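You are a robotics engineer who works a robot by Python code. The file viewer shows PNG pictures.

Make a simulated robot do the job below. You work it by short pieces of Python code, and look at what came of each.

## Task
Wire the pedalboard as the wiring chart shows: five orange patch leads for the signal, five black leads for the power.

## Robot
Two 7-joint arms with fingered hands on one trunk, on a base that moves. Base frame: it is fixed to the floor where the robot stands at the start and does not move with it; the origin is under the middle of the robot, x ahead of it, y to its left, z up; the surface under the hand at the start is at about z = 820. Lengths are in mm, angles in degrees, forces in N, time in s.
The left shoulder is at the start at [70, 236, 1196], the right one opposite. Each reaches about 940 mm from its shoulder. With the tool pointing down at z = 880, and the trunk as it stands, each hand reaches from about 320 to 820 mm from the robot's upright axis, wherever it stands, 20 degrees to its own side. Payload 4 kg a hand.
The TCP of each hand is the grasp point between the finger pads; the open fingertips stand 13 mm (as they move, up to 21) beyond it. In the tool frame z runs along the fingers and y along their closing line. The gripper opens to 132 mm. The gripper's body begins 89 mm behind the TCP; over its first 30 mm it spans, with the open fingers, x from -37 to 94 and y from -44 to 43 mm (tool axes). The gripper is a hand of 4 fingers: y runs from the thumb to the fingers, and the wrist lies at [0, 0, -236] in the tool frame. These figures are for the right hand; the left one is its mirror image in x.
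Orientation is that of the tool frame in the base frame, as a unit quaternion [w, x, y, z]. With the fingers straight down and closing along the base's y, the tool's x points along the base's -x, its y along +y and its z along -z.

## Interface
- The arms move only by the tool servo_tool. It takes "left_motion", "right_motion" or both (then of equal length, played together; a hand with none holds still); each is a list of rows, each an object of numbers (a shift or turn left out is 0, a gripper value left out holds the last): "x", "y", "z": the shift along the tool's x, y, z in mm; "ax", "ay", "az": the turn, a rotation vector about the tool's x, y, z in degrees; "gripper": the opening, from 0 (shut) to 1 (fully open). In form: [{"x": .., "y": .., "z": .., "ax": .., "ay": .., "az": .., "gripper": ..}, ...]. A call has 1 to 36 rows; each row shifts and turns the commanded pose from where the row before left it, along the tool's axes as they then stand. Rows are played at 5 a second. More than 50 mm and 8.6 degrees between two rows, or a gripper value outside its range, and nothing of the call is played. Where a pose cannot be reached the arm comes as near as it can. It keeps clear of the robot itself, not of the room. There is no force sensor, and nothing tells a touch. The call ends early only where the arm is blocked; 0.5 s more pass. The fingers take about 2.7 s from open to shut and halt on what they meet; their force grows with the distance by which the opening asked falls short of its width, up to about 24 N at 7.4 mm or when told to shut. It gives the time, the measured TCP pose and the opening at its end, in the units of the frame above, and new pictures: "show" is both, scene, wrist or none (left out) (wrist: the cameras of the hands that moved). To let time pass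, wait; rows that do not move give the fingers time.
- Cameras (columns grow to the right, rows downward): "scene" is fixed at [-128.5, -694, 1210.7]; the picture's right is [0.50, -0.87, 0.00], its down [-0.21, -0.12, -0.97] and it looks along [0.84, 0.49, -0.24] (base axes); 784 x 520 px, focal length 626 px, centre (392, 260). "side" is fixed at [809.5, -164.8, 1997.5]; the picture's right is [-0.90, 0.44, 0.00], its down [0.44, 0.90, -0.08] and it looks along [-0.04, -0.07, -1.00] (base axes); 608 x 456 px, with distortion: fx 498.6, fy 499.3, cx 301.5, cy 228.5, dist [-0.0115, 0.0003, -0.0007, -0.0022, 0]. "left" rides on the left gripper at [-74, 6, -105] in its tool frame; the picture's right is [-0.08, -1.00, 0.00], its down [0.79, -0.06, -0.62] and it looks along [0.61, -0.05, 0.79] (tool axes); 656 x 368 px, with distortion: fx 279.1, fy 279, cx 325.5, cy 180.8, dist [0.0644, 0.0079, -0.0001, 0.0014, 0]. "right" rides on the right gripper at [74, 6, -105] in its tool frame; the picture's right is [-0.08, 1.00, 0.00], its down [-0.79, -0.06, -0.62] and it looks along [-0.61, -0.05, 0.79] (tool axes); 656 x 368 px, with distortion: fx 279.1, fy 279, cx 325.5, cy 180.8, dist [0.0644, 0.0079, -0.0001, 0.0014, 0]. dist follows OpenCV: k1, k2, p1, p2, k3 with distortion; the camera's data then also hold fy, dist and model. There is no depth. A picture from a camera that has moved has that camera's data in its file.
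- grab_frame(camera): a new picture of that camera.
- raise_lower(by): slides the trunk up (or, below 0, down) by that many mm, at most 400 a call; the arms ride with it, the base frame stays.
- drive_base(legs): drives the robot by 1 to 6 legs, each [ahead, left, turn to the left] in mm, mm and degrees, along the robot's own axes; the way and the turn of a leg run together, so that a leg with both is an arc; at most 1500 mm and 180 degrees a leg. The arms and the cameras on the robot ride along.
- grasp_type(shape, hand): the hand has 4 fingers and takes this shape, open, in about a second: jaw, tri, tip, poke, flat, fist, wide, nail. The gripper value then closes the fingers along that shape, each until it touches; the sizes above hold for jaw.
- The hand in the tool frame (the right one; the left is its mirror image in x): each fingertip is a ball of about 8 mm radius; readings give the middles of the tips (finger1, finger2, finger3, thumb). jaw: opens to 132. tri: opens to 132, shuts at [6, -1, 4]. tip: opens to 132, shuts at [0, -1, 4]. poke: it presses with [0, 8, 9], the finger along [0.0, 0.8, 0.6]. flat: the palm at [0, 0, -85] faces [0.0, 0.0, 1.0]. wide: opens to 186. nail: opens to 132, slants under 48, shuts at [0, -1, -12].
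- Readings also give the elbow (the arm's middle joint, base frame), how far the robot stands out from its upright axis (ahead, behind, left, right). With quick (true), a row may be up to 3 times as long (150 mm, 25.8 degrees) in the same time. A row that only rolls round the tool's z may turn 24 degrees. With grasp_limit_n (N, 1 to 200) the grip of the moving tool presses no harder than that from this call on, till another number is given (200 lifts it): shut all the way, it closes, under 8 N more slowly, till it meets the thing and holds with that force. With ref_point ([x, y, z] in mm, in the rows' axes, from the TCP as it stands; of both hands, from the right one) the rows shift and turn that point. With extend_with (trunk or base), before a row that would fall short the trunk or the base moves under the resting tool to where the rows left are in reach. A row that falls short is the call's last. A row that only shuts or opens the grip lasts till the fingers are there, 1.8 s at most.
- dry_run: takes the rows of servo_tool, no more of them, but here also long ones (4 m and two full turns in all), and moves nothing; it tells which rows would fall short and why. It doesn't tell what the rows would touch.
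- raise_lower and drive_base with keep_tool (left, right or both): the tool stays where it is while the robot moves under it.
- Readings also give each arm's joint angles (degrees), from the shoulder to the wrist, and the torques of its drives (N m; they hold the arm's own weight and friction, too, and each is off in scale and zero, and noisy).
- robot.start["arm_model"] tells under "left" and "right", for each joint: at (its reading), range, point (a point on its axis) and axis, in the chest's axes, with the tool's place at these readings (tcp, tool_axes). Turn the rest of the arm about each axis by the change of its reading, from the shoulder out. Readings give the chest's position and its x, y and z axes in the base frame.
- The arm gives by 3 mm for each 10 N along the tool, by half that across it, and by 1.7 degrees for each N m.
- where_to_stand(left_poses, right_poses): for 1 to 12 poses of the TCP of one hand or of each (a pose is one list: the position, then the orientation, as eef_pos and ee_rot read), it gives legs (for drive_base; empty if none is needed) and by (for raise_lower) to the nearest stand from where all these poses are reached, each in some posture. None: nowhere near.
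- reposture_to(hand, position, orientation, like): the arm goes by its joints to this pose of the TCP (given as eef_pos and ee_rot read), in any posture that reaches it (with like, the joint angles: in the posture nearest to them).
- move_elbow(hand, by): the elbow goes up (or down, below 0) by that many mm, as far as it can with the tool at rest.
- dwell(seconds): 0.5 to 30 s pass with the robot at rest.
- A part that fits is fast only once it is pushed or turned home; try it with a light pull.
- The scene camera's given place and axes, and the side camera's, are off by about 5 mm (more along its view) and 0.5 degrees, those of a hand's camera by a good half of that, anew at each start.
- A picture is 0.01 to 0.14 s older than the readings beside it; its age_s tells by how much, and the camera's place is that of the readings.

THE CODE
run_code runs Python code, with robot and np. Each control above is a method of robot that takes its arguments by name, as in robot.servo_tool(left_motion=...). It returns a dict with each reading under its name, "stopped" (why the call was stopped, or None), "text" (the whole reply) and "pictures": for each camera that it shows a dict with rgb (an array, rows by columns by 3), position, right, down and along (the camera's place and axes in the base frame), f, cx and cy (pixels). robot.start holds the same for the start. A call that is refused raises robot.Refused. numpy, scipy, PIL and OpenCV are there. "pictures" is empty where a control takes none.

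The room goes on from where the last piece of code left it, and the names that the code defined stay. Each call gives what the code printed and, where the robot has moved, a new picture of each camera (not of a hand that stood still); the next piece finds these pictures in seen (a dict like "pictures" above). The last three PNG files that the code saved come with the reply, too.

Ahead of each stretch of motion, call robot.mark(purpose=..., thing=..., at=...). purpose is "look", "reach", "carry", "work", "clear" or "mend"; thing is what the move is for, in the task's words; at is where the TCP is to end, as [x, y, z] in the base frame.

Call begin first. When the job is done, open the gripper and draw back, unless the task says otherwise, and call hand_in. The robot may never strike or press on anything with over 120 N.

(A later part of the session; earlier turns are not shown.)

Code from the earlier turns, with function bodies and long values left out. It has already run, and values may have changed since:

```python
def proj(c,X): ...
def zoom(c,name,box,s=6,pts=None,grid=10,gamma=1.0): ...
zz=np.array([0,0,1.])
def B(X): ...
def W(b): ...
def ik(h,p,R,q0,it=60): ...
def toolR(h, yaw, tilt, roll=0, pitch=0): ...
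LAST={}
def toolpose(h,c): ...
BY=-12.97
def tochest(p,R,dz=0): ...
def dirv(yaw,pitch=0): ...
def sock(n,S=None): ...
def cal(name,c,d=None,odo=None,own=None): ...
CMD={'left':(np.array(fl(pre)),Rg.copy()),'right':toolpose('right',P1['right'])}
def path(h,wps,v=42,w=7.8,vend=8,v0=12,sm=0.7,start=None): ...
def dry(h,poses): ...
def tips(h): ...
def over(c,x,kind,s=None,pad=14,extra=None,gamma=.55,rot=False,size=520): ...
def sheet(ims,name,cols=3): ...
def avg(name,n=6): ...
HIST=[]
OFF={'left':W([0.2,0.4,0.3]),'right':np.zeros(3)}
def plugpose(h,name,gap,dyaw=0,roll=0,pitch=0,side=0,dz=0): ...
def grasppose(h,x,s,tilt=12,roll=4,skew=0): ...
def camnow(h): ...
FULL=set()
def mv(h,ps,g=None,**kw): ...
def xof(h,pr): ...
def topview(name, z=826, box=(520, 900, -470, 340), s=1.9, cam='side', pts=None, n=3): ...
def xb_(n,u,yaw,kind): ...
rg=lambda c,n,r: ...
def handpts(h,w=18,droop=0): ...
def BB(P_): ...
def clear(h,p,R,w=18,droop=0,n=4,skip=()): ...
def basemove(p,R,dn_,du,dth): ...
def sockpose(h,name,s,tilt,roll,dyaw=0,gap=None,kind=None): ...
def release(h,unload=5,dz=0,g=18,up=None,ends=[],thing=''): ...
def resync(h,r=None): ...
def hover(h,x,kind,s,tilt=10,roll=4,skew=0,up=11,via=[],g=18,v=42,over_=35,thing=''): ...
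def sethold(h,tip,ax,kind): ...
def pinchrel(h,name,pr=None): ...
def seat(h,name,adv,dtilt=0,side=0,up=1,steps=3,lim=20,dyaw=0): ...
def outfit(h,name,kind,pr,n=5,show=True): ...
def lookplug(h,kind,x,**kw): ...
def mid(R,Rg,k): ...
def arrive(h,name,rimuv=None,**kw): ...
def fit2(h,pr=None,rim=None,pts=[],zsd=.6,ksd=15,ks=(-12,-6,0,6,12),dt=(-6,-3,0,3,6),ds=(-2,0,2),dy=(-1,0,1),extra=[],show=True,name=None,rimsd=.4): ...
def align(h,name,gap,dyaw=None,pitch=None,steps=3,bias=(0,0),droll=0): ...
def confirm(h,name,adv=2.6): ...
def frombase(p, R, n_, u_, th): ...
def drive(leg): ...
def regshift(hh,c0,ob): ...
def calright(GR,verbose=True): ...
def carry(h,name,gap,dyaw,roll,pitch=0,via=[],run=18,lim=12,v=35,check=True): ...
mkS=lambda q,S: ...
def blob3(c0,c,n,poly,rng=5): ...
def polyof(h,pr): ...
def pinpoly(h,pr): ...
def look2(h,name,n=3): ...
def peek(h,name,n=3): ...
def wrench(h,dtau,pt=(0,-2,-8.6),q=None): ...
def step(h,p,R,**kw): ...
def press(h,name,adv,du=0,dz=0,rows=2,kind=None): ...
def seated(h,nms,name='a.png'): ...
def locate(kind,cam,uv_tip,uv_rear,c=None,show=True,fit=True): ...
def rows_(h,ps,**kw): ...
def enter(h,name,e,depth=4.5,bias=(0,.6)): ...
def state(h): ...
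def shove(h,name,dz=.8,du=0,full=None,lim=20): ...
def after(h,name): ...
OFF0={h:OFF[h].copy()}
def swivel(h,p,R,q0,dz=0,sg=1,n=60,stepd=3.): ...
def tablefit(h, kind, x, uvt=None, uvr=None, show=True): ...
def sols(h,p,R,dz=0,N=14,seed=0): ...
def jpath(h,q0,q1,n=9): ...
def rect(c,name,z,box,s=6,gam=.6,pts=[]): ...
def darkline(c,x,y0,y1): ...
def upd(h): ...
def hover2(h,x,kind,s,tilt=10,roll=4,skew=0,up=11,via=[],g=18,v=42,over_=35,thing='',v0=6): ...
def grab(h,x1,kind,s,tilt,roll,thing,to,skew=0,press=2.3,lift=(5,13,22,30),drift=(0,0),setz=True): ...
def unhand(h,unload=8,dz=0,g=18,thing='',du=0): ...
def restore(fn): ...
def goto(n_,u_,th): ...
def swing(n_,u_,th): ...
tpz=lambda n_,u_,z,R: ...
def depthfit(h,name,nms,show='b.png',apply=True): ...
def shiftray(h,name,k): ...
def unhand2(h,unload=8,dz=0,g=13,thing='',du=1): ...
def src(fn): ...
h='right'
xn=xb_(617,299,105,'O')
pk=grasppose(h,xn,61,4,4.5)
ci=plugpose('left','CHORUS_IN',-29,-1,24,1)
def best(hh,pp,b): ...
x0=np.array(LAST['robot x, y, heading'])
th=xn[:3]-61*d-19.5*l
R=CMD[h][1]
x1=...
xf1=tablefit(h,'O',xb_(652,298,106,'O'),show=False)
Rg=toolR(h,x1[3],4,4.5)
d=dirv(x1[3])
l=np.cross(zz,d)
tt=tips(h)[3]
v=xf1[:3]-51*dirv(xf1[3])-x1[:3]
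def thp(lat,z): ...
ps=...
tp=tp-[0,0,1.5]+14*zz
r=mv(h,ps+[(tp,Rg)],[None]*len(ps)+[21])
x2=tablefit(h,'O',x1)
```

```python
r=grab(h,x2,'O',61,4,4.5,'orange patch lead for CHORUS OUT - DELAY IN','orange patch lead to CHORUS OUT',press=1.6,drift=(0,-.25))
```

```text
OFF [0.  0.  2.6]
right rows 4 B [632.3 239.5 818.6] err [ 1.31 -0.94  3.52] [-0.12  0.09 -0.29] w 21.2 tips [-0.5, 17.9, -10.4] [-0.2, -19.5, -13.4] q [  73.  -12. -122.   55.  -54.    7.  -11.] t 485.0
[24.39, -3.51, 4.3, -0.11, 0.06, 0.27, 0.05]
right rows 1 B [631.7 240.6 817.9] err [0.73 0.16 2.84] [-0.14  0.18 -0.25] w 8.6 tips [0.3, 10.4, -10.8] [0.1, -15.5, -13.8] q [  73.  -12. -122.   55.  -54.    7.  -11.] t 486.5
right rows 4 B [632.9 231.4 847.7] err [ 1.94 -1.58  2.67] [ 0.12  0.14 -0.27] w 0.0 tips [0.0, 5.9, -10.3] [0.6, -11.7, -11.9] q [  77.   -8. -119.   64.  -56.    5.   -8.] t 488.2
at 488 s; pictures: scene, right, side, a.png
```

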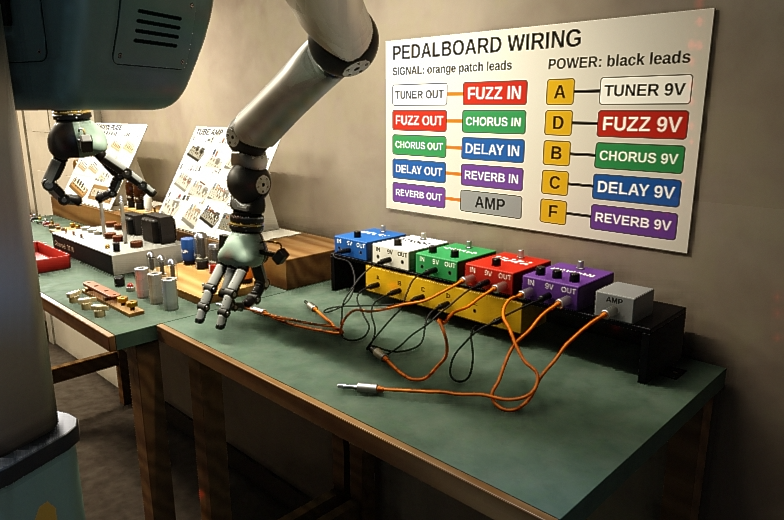

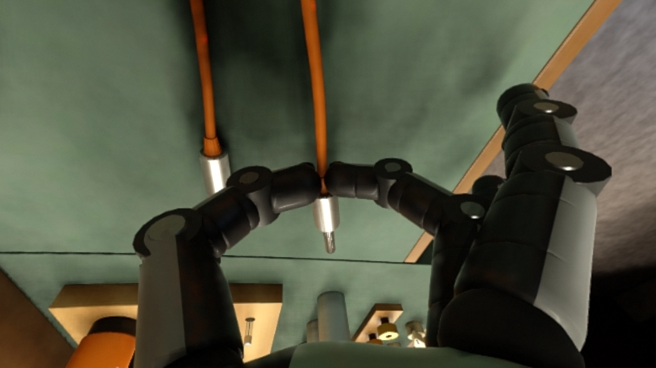

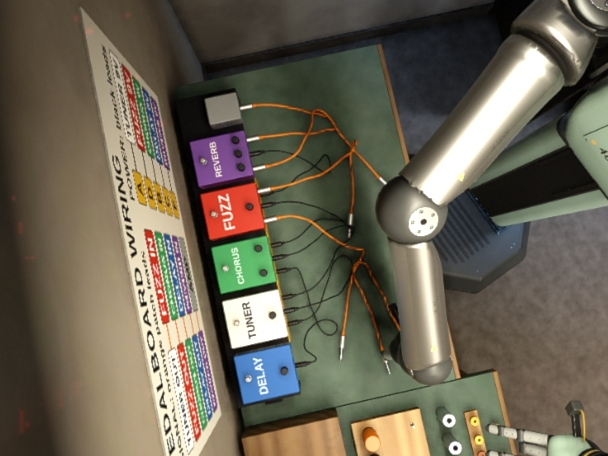

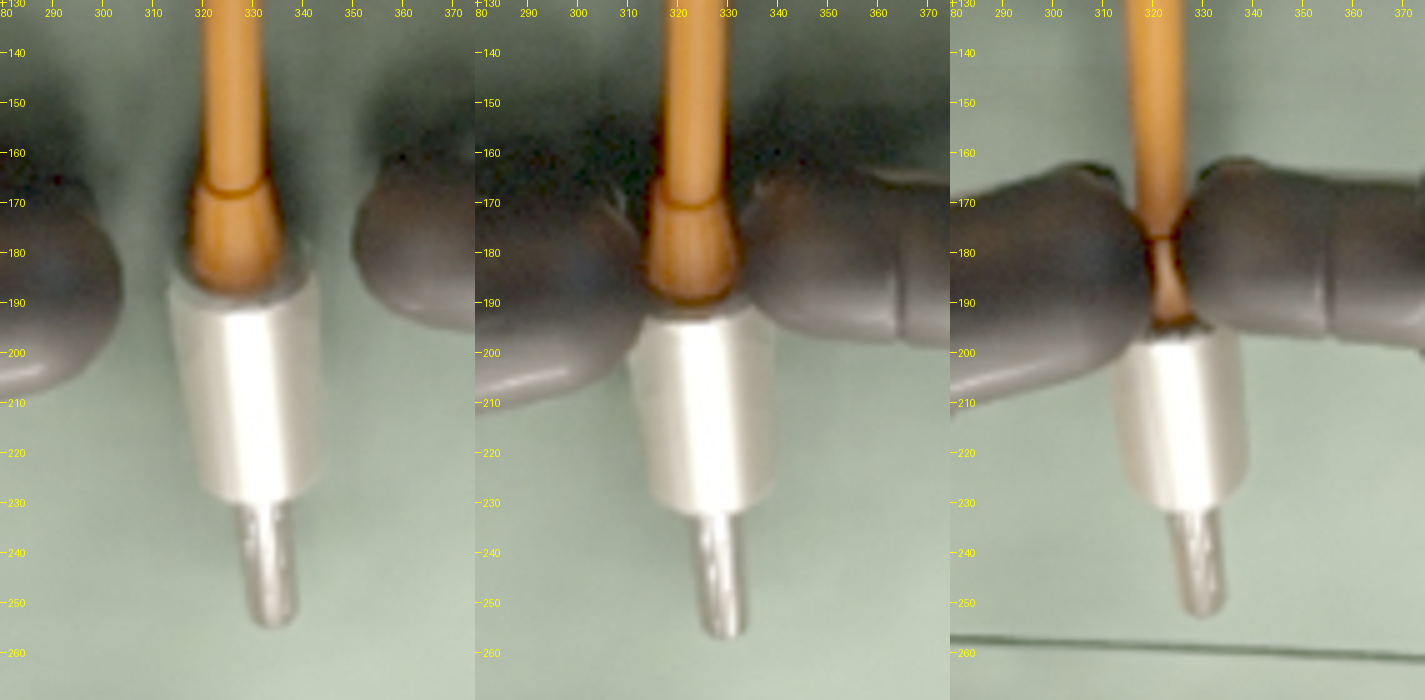

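```python
name='CHORUS_OUT';sethold(h,[-64.5,-2.5,-6],[-2.7,-7.4],'O');OFF[h]=np.array([0,0,2.])
for roll in(-2,0,2,4,6,8):
  for dy in(0,1.5):
    tp,Rg=plugpose(h,name,-29,dy,roll,1);print(roll,dy,clear(h,tp+OFF[h],Rg,0,2),clear(h,tp+OFF[h],Rg,13,1,n=2))
```

```text
-2 0 [(('CHORUS_9V', 'finger'), -2.9), (('pedals', 'idleF'), 2.7), (('deck', 'idleF'), 3.0), (('FUZZ_IN', 'thumb'), 6.3)] [(('CHORUS_9V', 'finger'), -3.9), (('FUZZ_IN', 'thumb'), 1.7)]
-2 1.5 [(('CHORUS_9V', 'finger'), -2.0), (('pedals', 'idleF'), 4.6), (('FUZZ_IN', 'thumb'), 4.7), (('deck', 'idleF'), 5.1)] [(('CHORUS_9V', 'finger'), -3.1), (('FUZZ_IN', 'thumb'), 0.6)]
0 0 [(('CHORUS_9V', 'finger'), -1.9), (('pedals', 'idleF'), 2.7), (('deck', 'idleF'), 3.8), (('FUZZ_IN', 'thumb'), 5.4)] [(('CHORUS_9V', 'finger'), -3.1), (('FUZZ_IN', 'thumb'), 0.4)]
0 1.5 [(('CHORUS_9V', 'finger'), -1.1), (('FUZZ_IN', 'thumb'), 3.7), (('pedals', 'idleF'), 4.7), (('deck', 'idleF'), 5.7)] [(('CHORUS_9V', 'finger'), -2.2), (('FUZZ_IN', 'thumb'), -0.7)]
2 0 [(('CHORUS_9V', 'finger'), -0.9), (('pedals', 'idleF'), 2.8), (('FUZZ_IN', 'thumb'), 4.5), (('deck', 'idleF'), 5.1)] [(('CHORUS_9V', 'finger'), -2.1), (('FUZZ_IN', 'thumb'), -0.9)]
2 1.5 [(('CHORUS_9V', 'finger'), -0.1), (('FUZZ_IN', 'thumb'), 2.9), (('pedals', 'idleF'), 4.7), (('deck', 'idleF'), 6.9)] [(('FUZZ_IN', 'thumb'), -2.0), (('CHORUS_9V', 'finger'), -1.3)]
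4 0 [(('CHORUS_9V', 'finger'), 0.1), (('pedals', 'idleF'), 2.8), (('FUZZ_IN', 'thumb'), 3.6), (('deck', 'idleF'), 6.8)] [(('FUZZ_IN', 'thumb'), -2.1), (('CHORUS_9V', 'finger'), -1.1)]
4 1.5 [(('CHORUS_9V', 'finger'), 0.9), (('FUZZ_IN', 'thumb'), 2.0), (('pedals', 'idleF'), 4.8), (('deck', 'idleF'), 8.5)] [(('FUZZ_IN', 'thumb'), -3.3), (('CHORUS_9V', 'finger'), -0.4)]
6 0 [(('CHORUS_9V', 'finger'), 1.1), (('FUZZ_IN', 'thumb'), 2.3), (('pedals', 'idleF'), 2.9), (('deck', 'idleF'), 8.9)] [(('FUZZ_IN', 'thumb'), -3.2), (('CHORUS_9V', 'finger'), -0.1)]
6 1.5 [(('FUZZ_IN', 'thumb'), 1.2), (('CHORUS_9V', 'finger'), 2.0), (('pedals', 'idleF'), 4.8), (('deck', 'idleF'), 10.4)] [(('FUZZ_IN', 'thumb'), -4.5), (('CHORUS_9V', 'finger'), 0.6)]
8 0 [(('FUZZ_IN', 'thumb'), 1.0), (('CHORUS_9V', 'finger'), 2.2), (('pedals', 'idleF'), 3.1), (('deck', 'idleF'), 11.1)] [(('FUZZ_IN', 'thumb'), -4.2), (('CHORUS_9V', 'finger'), 0.9)]
8 1.5 [(('FUZZ_IN', 'thumb'), -0.1), (('CHORUS_9V', 'finger'), 3.0), (('pedals', 'idleF'), 5.0), (('deck', 'idleF'), 12.5)] [(('FUZZ_IN', 'thumb'), -5.6), (('CHORUS_9V', 'finger'), 1.7)]
at 488 s; pictures: none, as the robot has not moved
```

```python
tp,Rg=plugpose(h,name,14,.5,4,1)
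robot.mark(purpose='carry',thing='orange patch lead to CHORUS OUT',at=tp.tolist())
r=carry(h,name,14,.5,4,1,via=[(645,185,915,.15),(700,50,965,.6),(758,-42,945,.95)],v=32)
if r: pr,x=arrive(h,name)
```

```text
clearance at home [(('CHORUS_9V', 'finger'), 0.4), (('FUZZ_IN', 'thumb'), 3.1), (('pedals', 'idleF'), 3.8), (('knobs', 'idleF'), 12.1)]
right rows 18 B [806.9 -46.3 912.1] err [ 0.88 -2.1   0.6 ] [ 0.25  0.15 -0.14] w 0.0 tips [-0.8, 5.9, -10.6] [0.6, -11.7, -11.9] q [  78.   42. -104.   92.  -64.  -10.   72.] t 492.5
 reg d [0.09 0.93 0.14] [-0.   -0.    0.02] res [('CHORUS_OUT', 0.0)]
 rim [324.2 196.3] [327.  198.9] 37
 gap,side,up [13.92  0.95  0.14] yaw 0.5 pitch 1.0
at 493 s; pictures: scene, right, side, a.png
```

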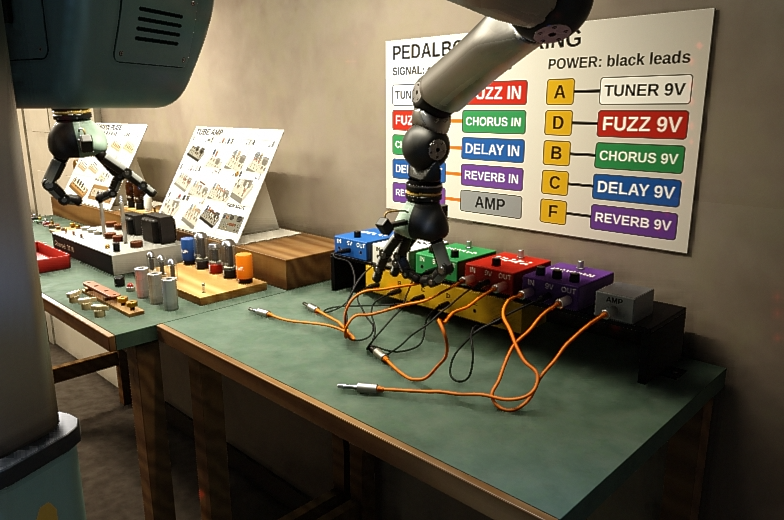

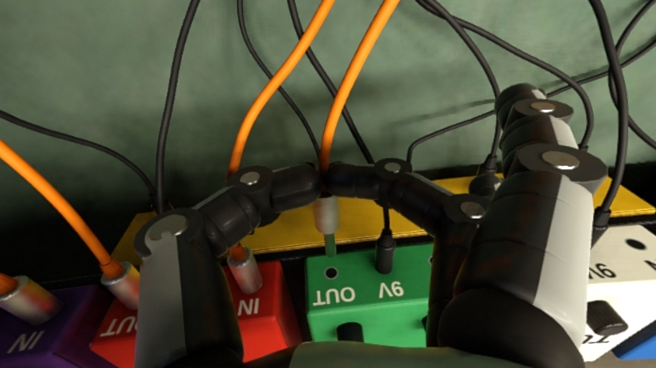

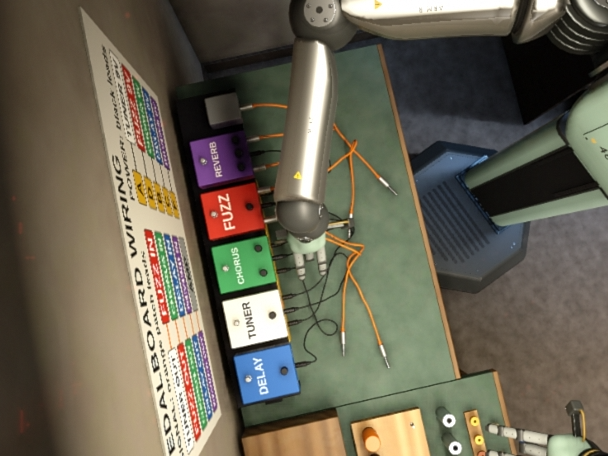

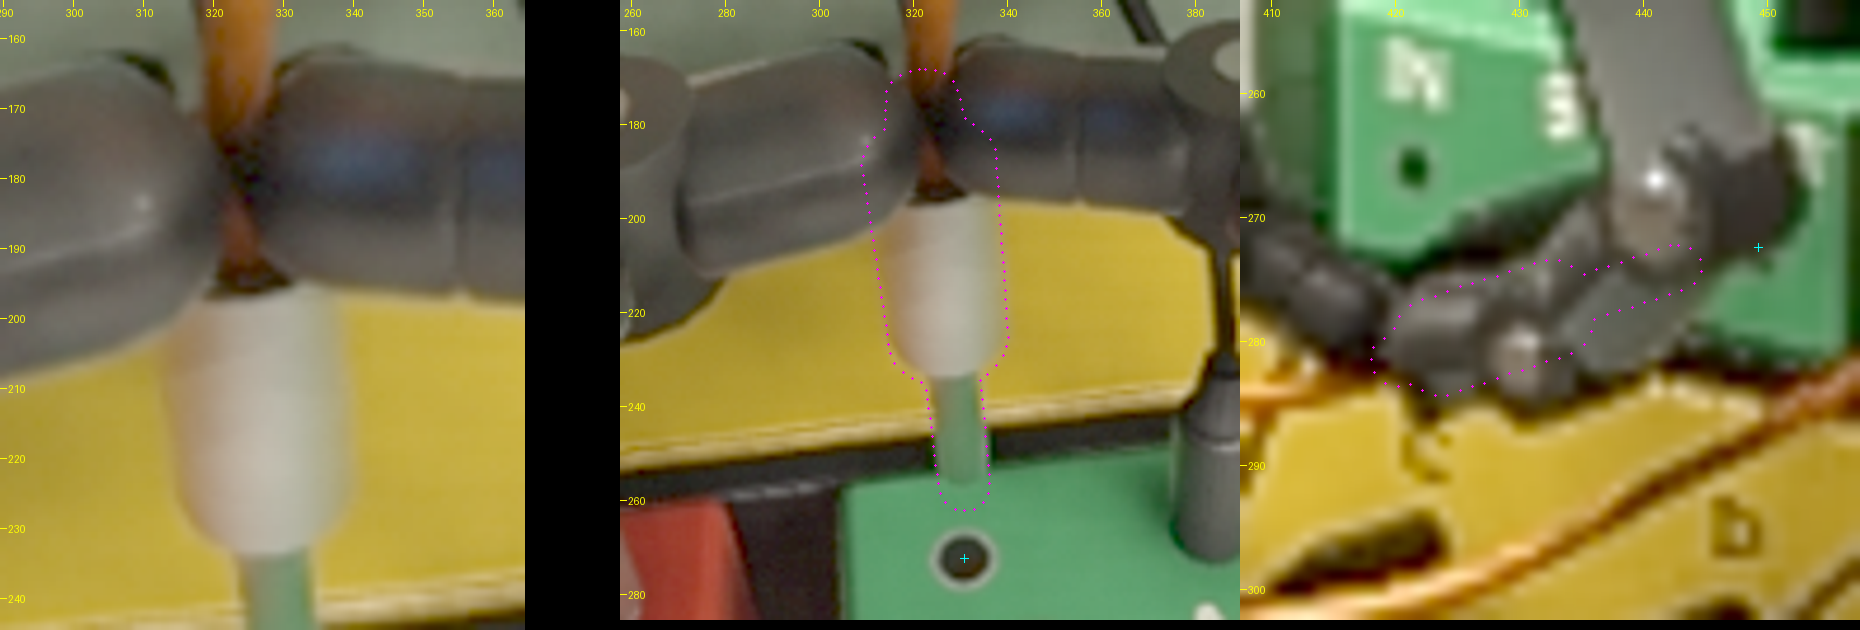

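```python
k=depthfit(h,name,['CHORUS_9V','FUZZ_IN','FUZZ_OUT','REVERB_IN'],apply=False)
sethold(h,[-64.5,-2.5,-1],[-2.7,-7.4],'O')
x=fit2(h,rim=(325,197.6),ks=(-3,0,3),dt=(-4,-2,0,2,4),ds=(-2,0,2),dy=(-1,0,1),zsd=.4,name=name,ksd=5,rimsd=.7)
```

```text
best k each {'CHORUS_9V': np.float64(-1.0), 'FUZZ_IN': np.float64(0.0), 'FUZZ_OUT': np.float64(-1.5), 'REVERB_IN': np.float64(-0.5)} sum -0.5
fit tip [871.2 -46.6 917.7] yaw -0.1 pitch -2.8 [] sd [0.5 0.2 0.5 0.2 0.4] [(116, 0.13)]
 in hand: tip [-65.2  -2.6  -1.7] s 65.5 axis [-2.7 -7.4] tilt 5.0 skew 0.1 priors [-0.1 -0.   0.   0.1]
 gap,side,up [13.    1.12 -4.13] yaw 0.7 pitch -2.8
at 493 s; pictures: b.png, a.png
```

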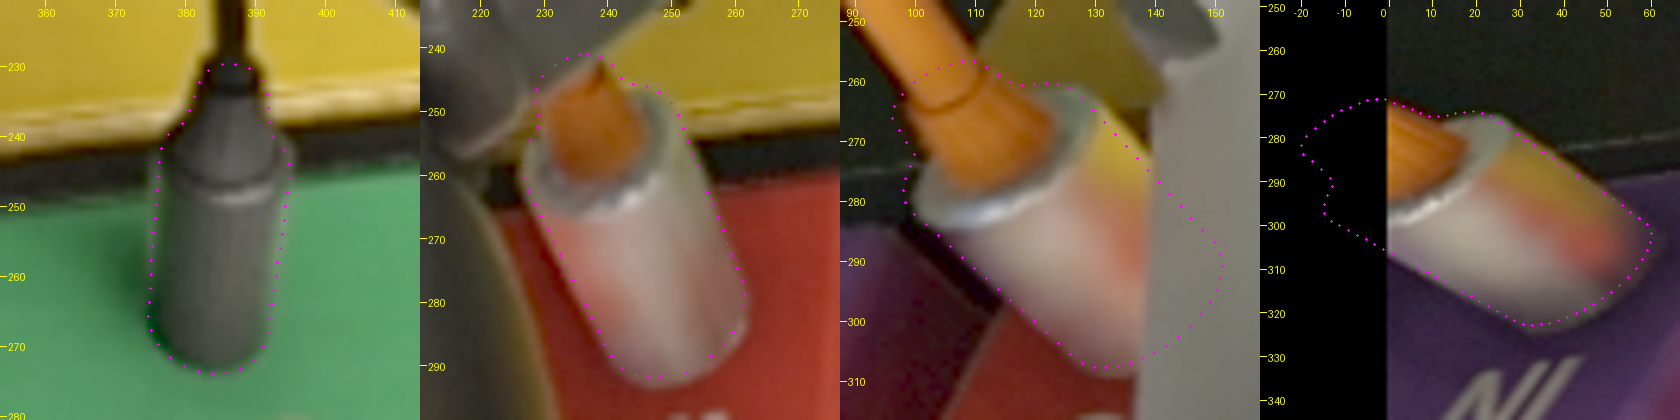

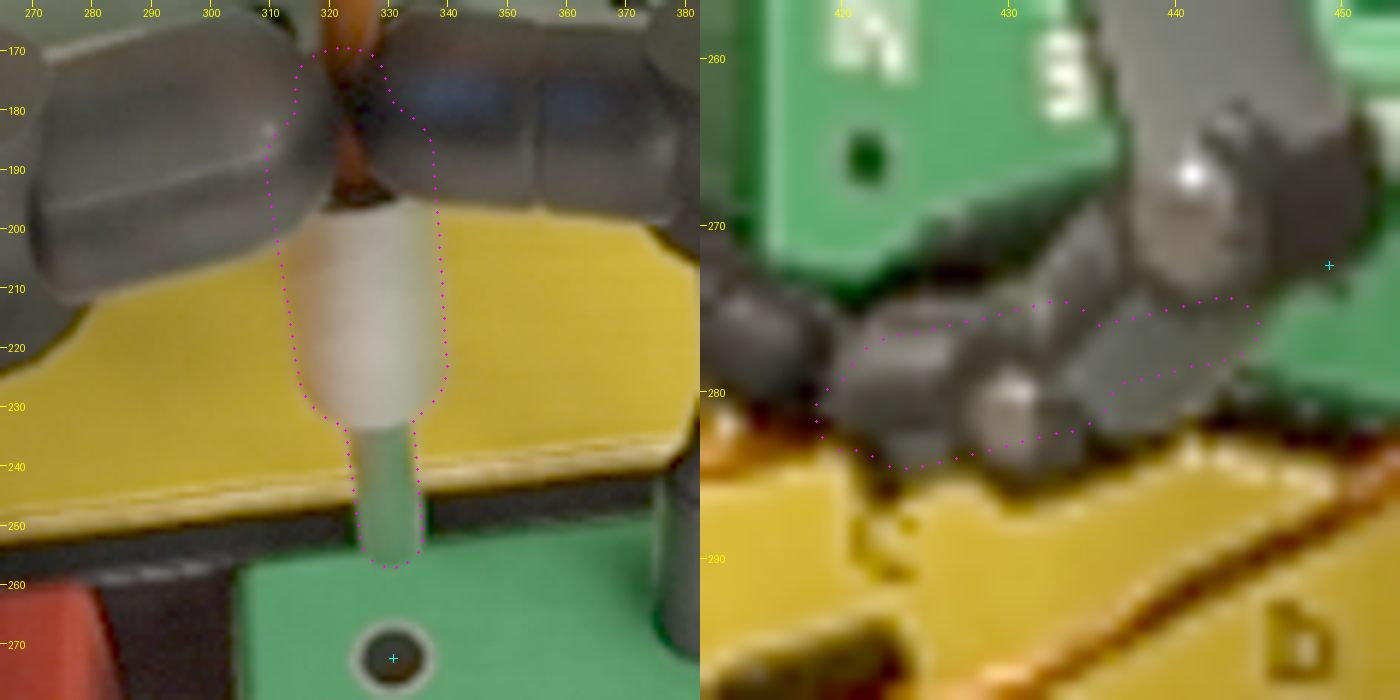

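```python
shiftray(h,name,-.5)
ps,cl=align(h,name,3.5,.5,-.5,3,(0,.3))
robot.mark(purpose='carry',thing='orange patch lead to CHORUS OUT',at=ps[-1][0].tolist())
r=mv(h,ps);pr,x,e=peek(h,name)
```

```text
gap,side,up [13.43  1.12 -3.87]
 clearance at home [(('CHORUS_9V', 'finger'), 2.6), (('FUZZ_IN', 'thumb'), 4.1), (('pedals', 'idleF'), 5.0), (('deck', 'idleF'), 9.8)]
right rows 3 B [816.7 -47.2 915.3] err [ 0.56 -1.89  2.23] [0.04 0.14 0.09] w 0.0 tips [-0.8, 5.9, -10.6] [0.6, -11.7, -11.9] q [  79.   42. -104.   93.  -63.  -12.   71.] t 493.4
 no sockets seen
 target (array([ 0.5, -0.3]), 0.05176360046586473, 18, 0.89)
 reg d [ 0.08 -0.3   0.13] [ 0.   -0.   -0.01] res [('CHORUS_OUT', 0.0), ('CHORUS_OUT', 0.0), ('CHORUS_OUT', 0.0)]
 gap,side,up [ 3.42 -0.32  0.43] yaw 0.5 pitch -0.5 pinch [68.9 -0.9  1. ] [27.33, 0.62, 7.02, 0.58, 0.18, 0.05, -0.05]
at 493 s; pictures: scene, right, side, a.png
```

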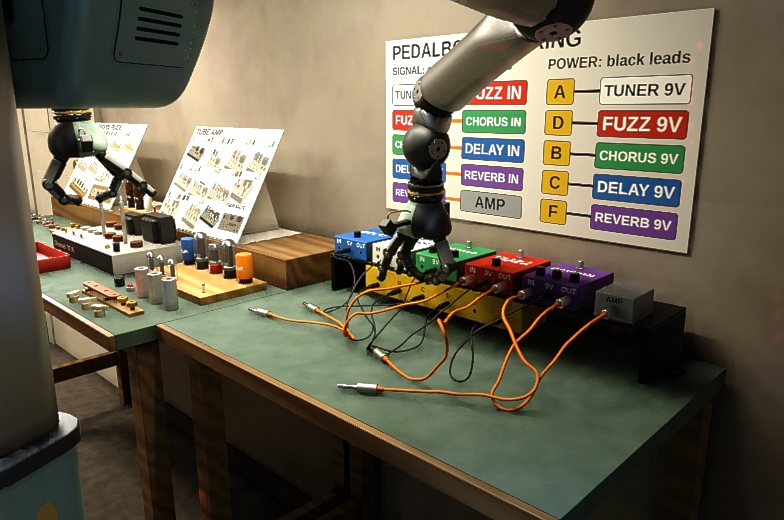

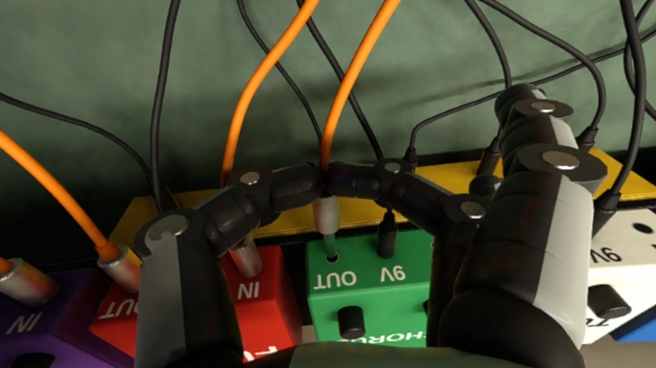

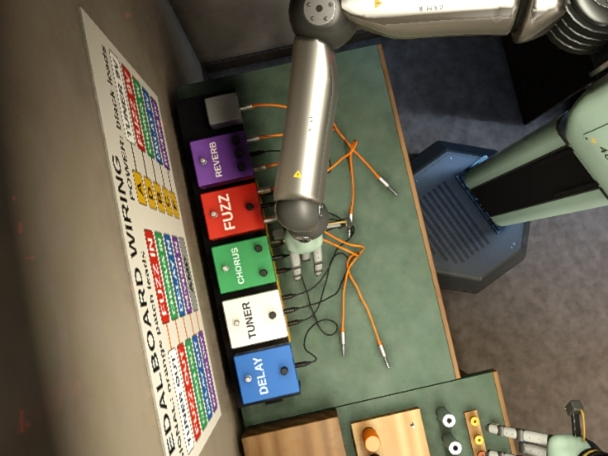

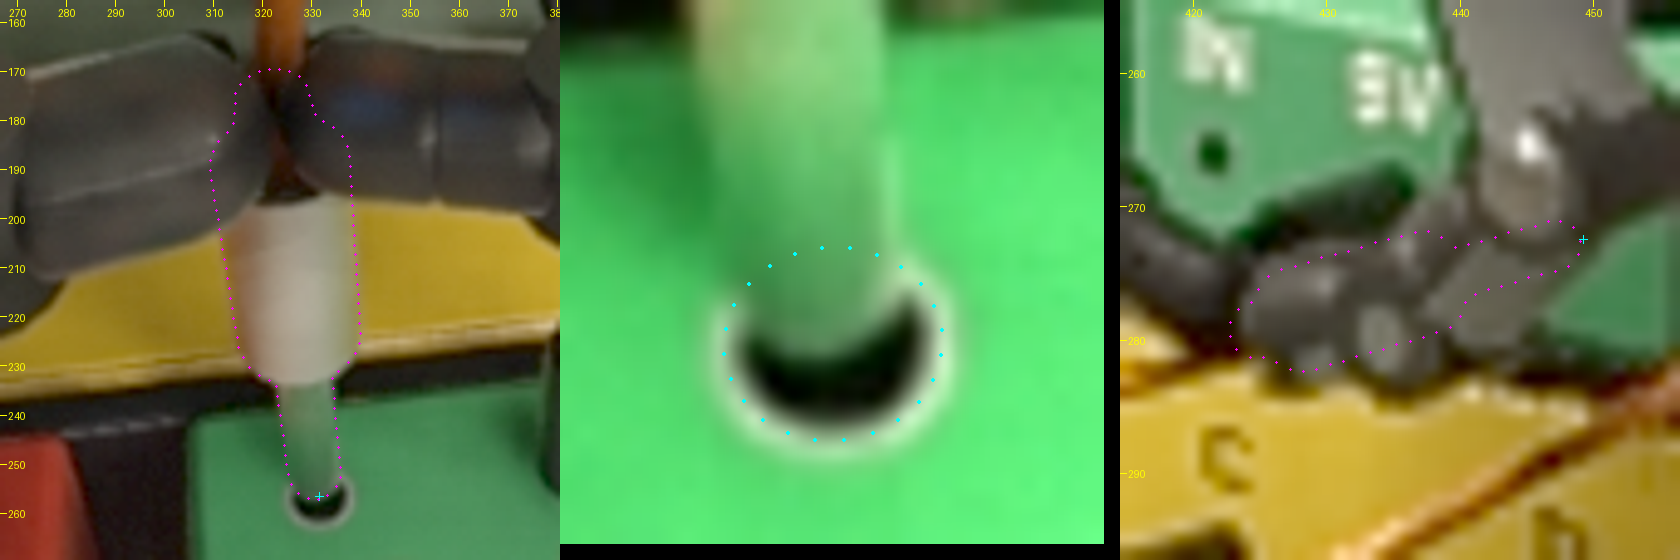

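```python
OFF0[h]=OFF[h].copy();d,lag,F=enter(h,name,e,depth=6,bias=(0,.4))
avg(h,3);c=camnow(h);x=xof(h,(CMD[h][0]+OFF[h],CMD[h][1]));over(c,x,'O',size=700,extra=proj(c,sock(name))).save('b.png')
if F[0]<7 and lag<3:
    ok=shove(h,name,1.8,.6);print(ok)
    pr=after(h,name)
```

```text
depth 5.2 lag 0.8 lat [-0.8 -0.2] F [-0.2 -0.5  3.6] 494.3
  depth 5.2 lag 0.8 lat [-0.8 -0.2] F [-0.2 -0.5  3.6] 494.3
  depth 12.6 lag 2.4 lat [2.6 1.9] F [ 2.6 -0.1  3.5] 495.2
  depth 16.2 lag 7.8 lat [ 1.7 -0.1] F [9.4 0.7 6.8] 496.1
  depth 16.8 lag 6.3 lat [2.  1.9] F [8.1 0.5 8.1] 496.6
  depth 16.8 lag 6.3 lat [1.6 1. ] F [ 7.5 -0.6  7.5] 497.0
  depth 17.0 lag 6.2 lat [3.  0.2] F [7.8 1.5 2.6] 497.5
  depth 17.9 lag 5.3 lat [2.2 2. ] F [7.4 1.5 8.1] 498.1
  freed by (2, 0.5)
  depth 25.1 lag 7.1 lat [1.2 1.1] F [11.3  2.   8.6] 499.0
  depth 27.3 lag 7.3 lat [1.8 2.6] F [11.6  2.5  8.8] 499.4
  depth 28.3 lag 8.9 lat [2.6 1. ] F [13.7  2.1  7.6] 500.0
  depth 28.5 lag 11.2 lat [2.5 1. ] F [16.   2.1  9.7] 500.6
  at the stop
True
 reg d [-1.14 -1.23 -0.42] [-0.01  0.02 -0.03] res [('E', 0.0)]
 pinch [38.1  0.8  1.6]
at 501 s; pictures: scene, right, side, b.png, a.png
```

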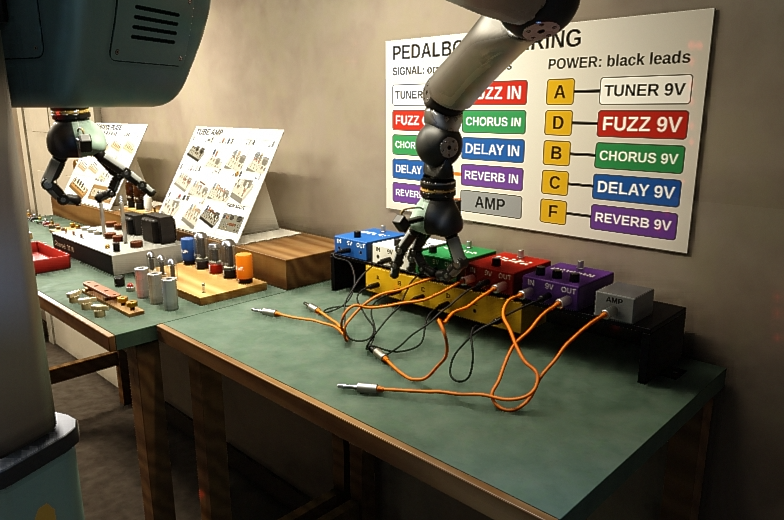

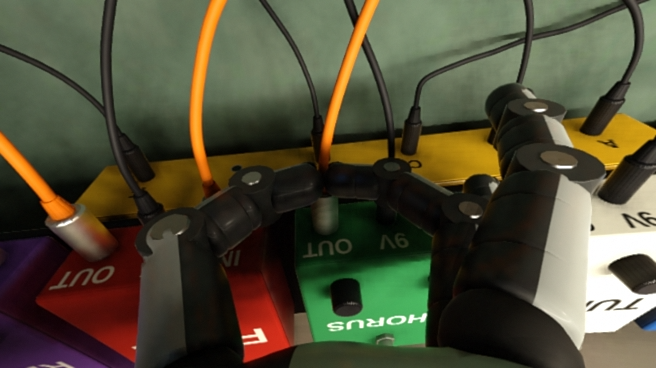

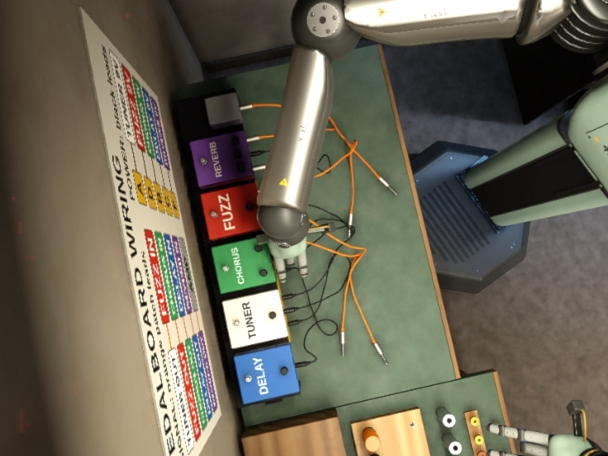

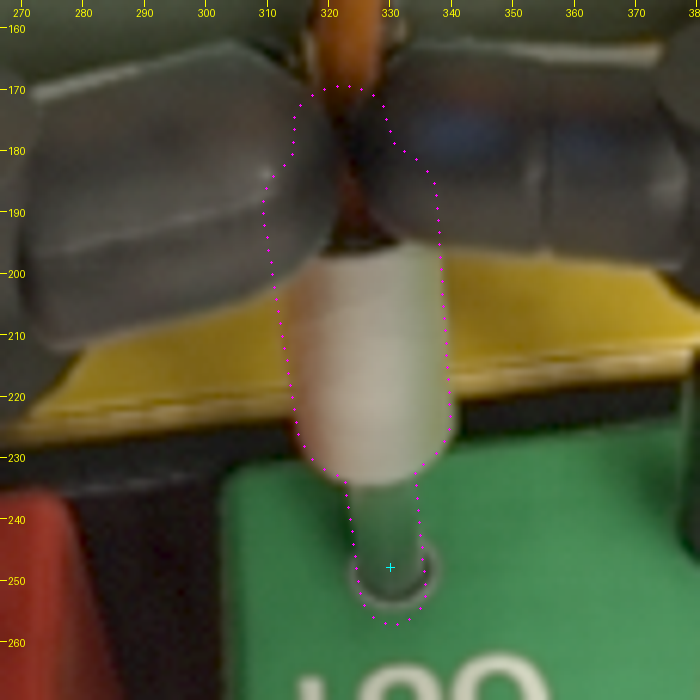

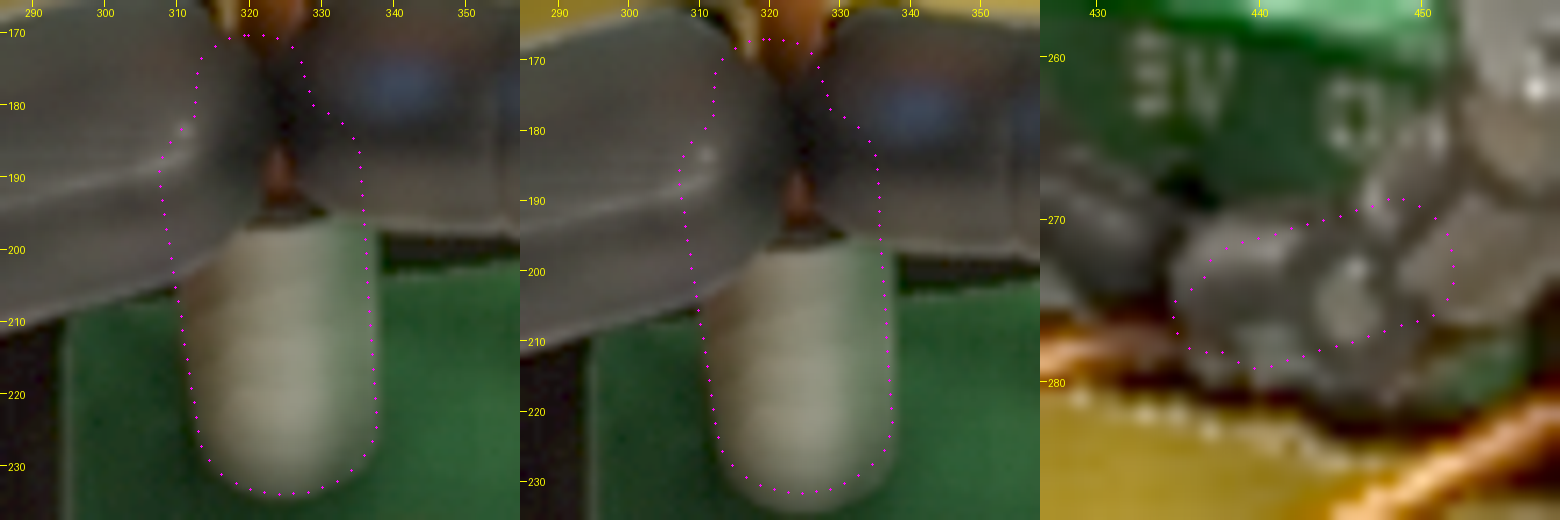

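```python
FULL.add(name)
via=unhand2(h,10,-1.0,13,'orange patch lead in CHORUS OUT',du=-1)
Rp=toolR(h,BY+30,4,4.5);R=CMD[h][1]
ps=path(h,via+[(W(np.array([770,-65,1010.])),mid(R,Rp,.3)),(W(np.array([745,-130,1065.])),Rp)],v=40,vend=8,v0=6)
dry(h,ps);robot.mark(purpose='clear',thing='orange patch lead in CHORUS OUT',at=ps[-1][0].tolist())
r=mv(h,ps,[13,13,13,21]);OFF[h]=np.zeros(3)
topview('a.png',box=(520,900,-400,360),s=2.0)
cd=cal('side',avg('side',5));rect(cd,'b.png',922,(820,910,-200,130),s=4.5)
```

```text
dry 9 every row is in reach
right fingertips at the last pose, as now bent (base frame): [[645.0, -205.0, 1084.0], [692.0, -282.0, 1077.0], [689.0, -192.0, 1087.0], [701.0, -312.0, 1076.0]]
right rows 9 B [ 744.5 -131.5 1068.1] err [-0.5  -1.52  3.11] [ 0.35 -0.06 -0.3 ] w 20.0 tips [0.3, 18.5, -10.9] [-0.1, -20.0, -11.8] q [ 103.   63. -109.  123.  -74.    0.   51.] t 504.3
at 504 s; pictures: scene, right, side, a.png, b.png
```

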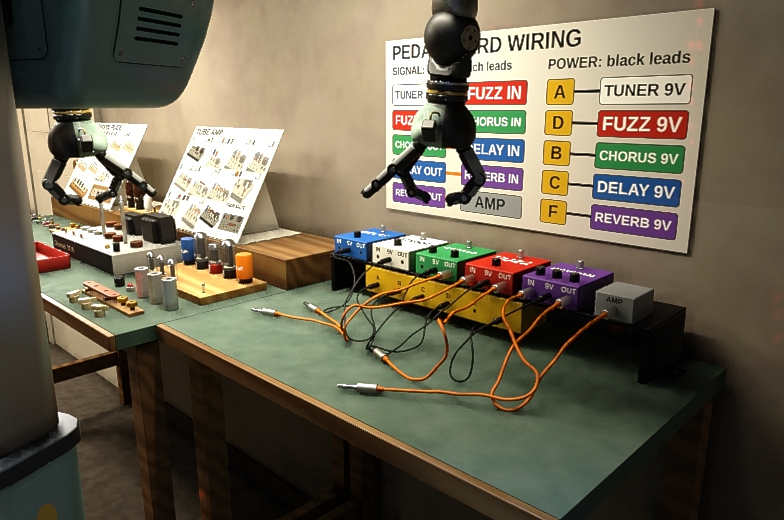

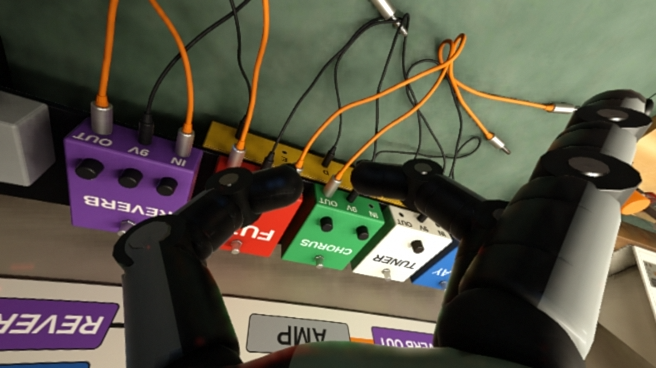

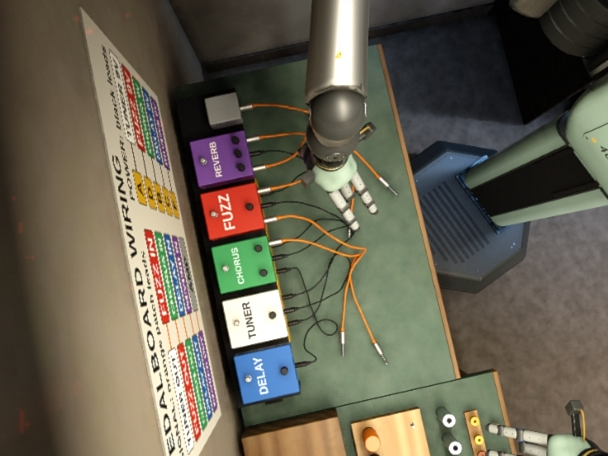

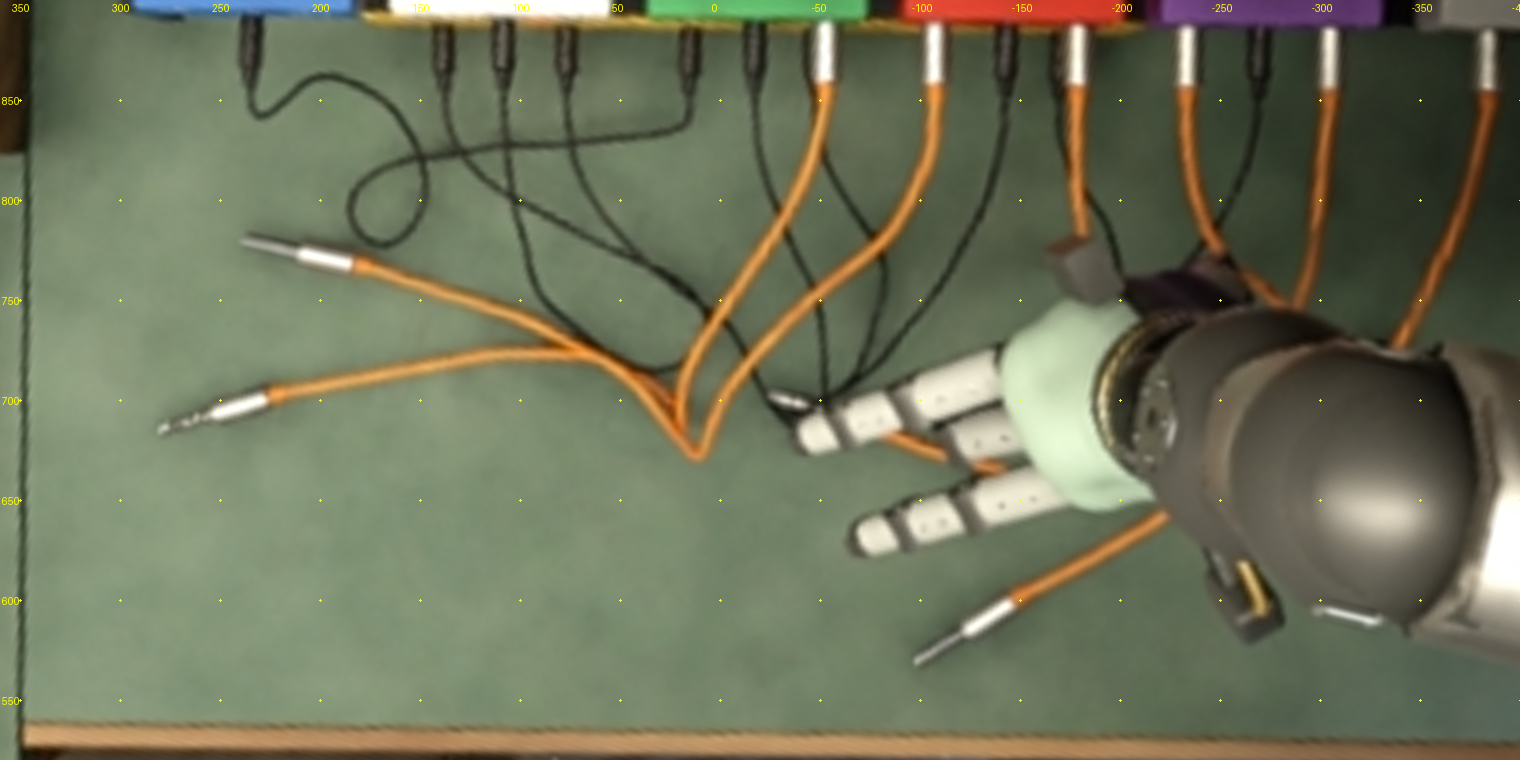

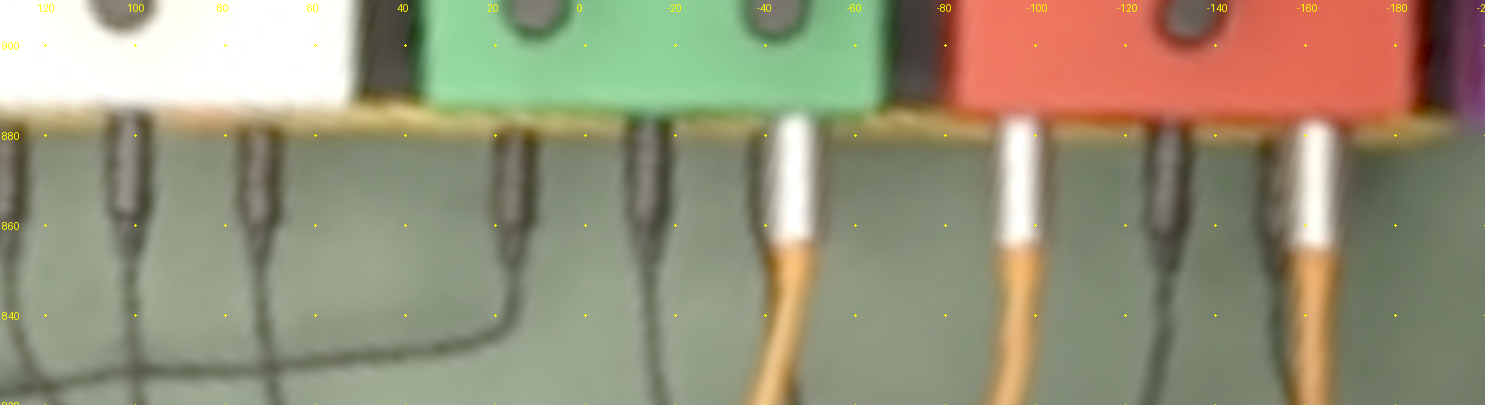

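```python
resync(h);avg('right',5);c=camnow('right');cc=cal('scene',avg('scene',8))
sheet([zoom(c,None,[345,0,435,70],9,gamma=.5),zoom(cc,None,[350,325,420,380],11,gamma=.5)],'a.png')
lk=grasppose('left',xb_(703,-25,70,'O'),61,4,4.5)
def sols2(hh,p,R,seeds):
    pc,Rc=tochest(p,R,0);out=[]
    for s in seeds:
        q,e,a,mg=ik(hh,pc,Rc,s,90)
        if e<2 and a<1 and not any(np.abs(q-o[0]).max()<15 for o in out): out.append((q,mg))
    return [(q.round().astype(int).tolist(),round(m)) for q,m in out]
S_=[[72,20,-110,85,-55,-10,150],[75,15,-120,80,-65,0,160],[65,20,-95,80,-55,-20,130],[55,15,-75,80,-60,-35,120]]
for b in[(228,-34,8),(228,-34,0),(228,-34,-7),(228,-34,-14),(228,-34,-21)]:
    print(b,sols2('left',*frombase(*lk,*b),S_),'CH_IN',best('left',ci,b))
```

```text
(228, -34, 8) [([47, -8, -77, 57, -75, -51, 116], 9)] CH_IN ([74, 3, -98, 43, -59, 15, 32], 25)
(228, -34, 0) [([53, 1, -86, 68, -76, -40, 131], 8)] CH_IN ([72, 19, -94, 59, -58, 9, 38], 26)
(228, -34, -7) [([55, 9, -89, 76, -75, -38, 139], 9)] CH_IN ([70, 32, -91, 69, -56, 6, 42], 28)
(228, -34, -14) [([55, 17, -90, 83, -75, -37, 146], 9)] CH_IN ([67, 43, -88, 78, -55, 3, 44], 29)
(228, -34, -21) [([54, 26, -89, 90, -75, -37, 151], 9)] CH_IN ([63, 54, -85, 85, -53, 2, 46], 31)
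at 504 s; pictures: a.png
```

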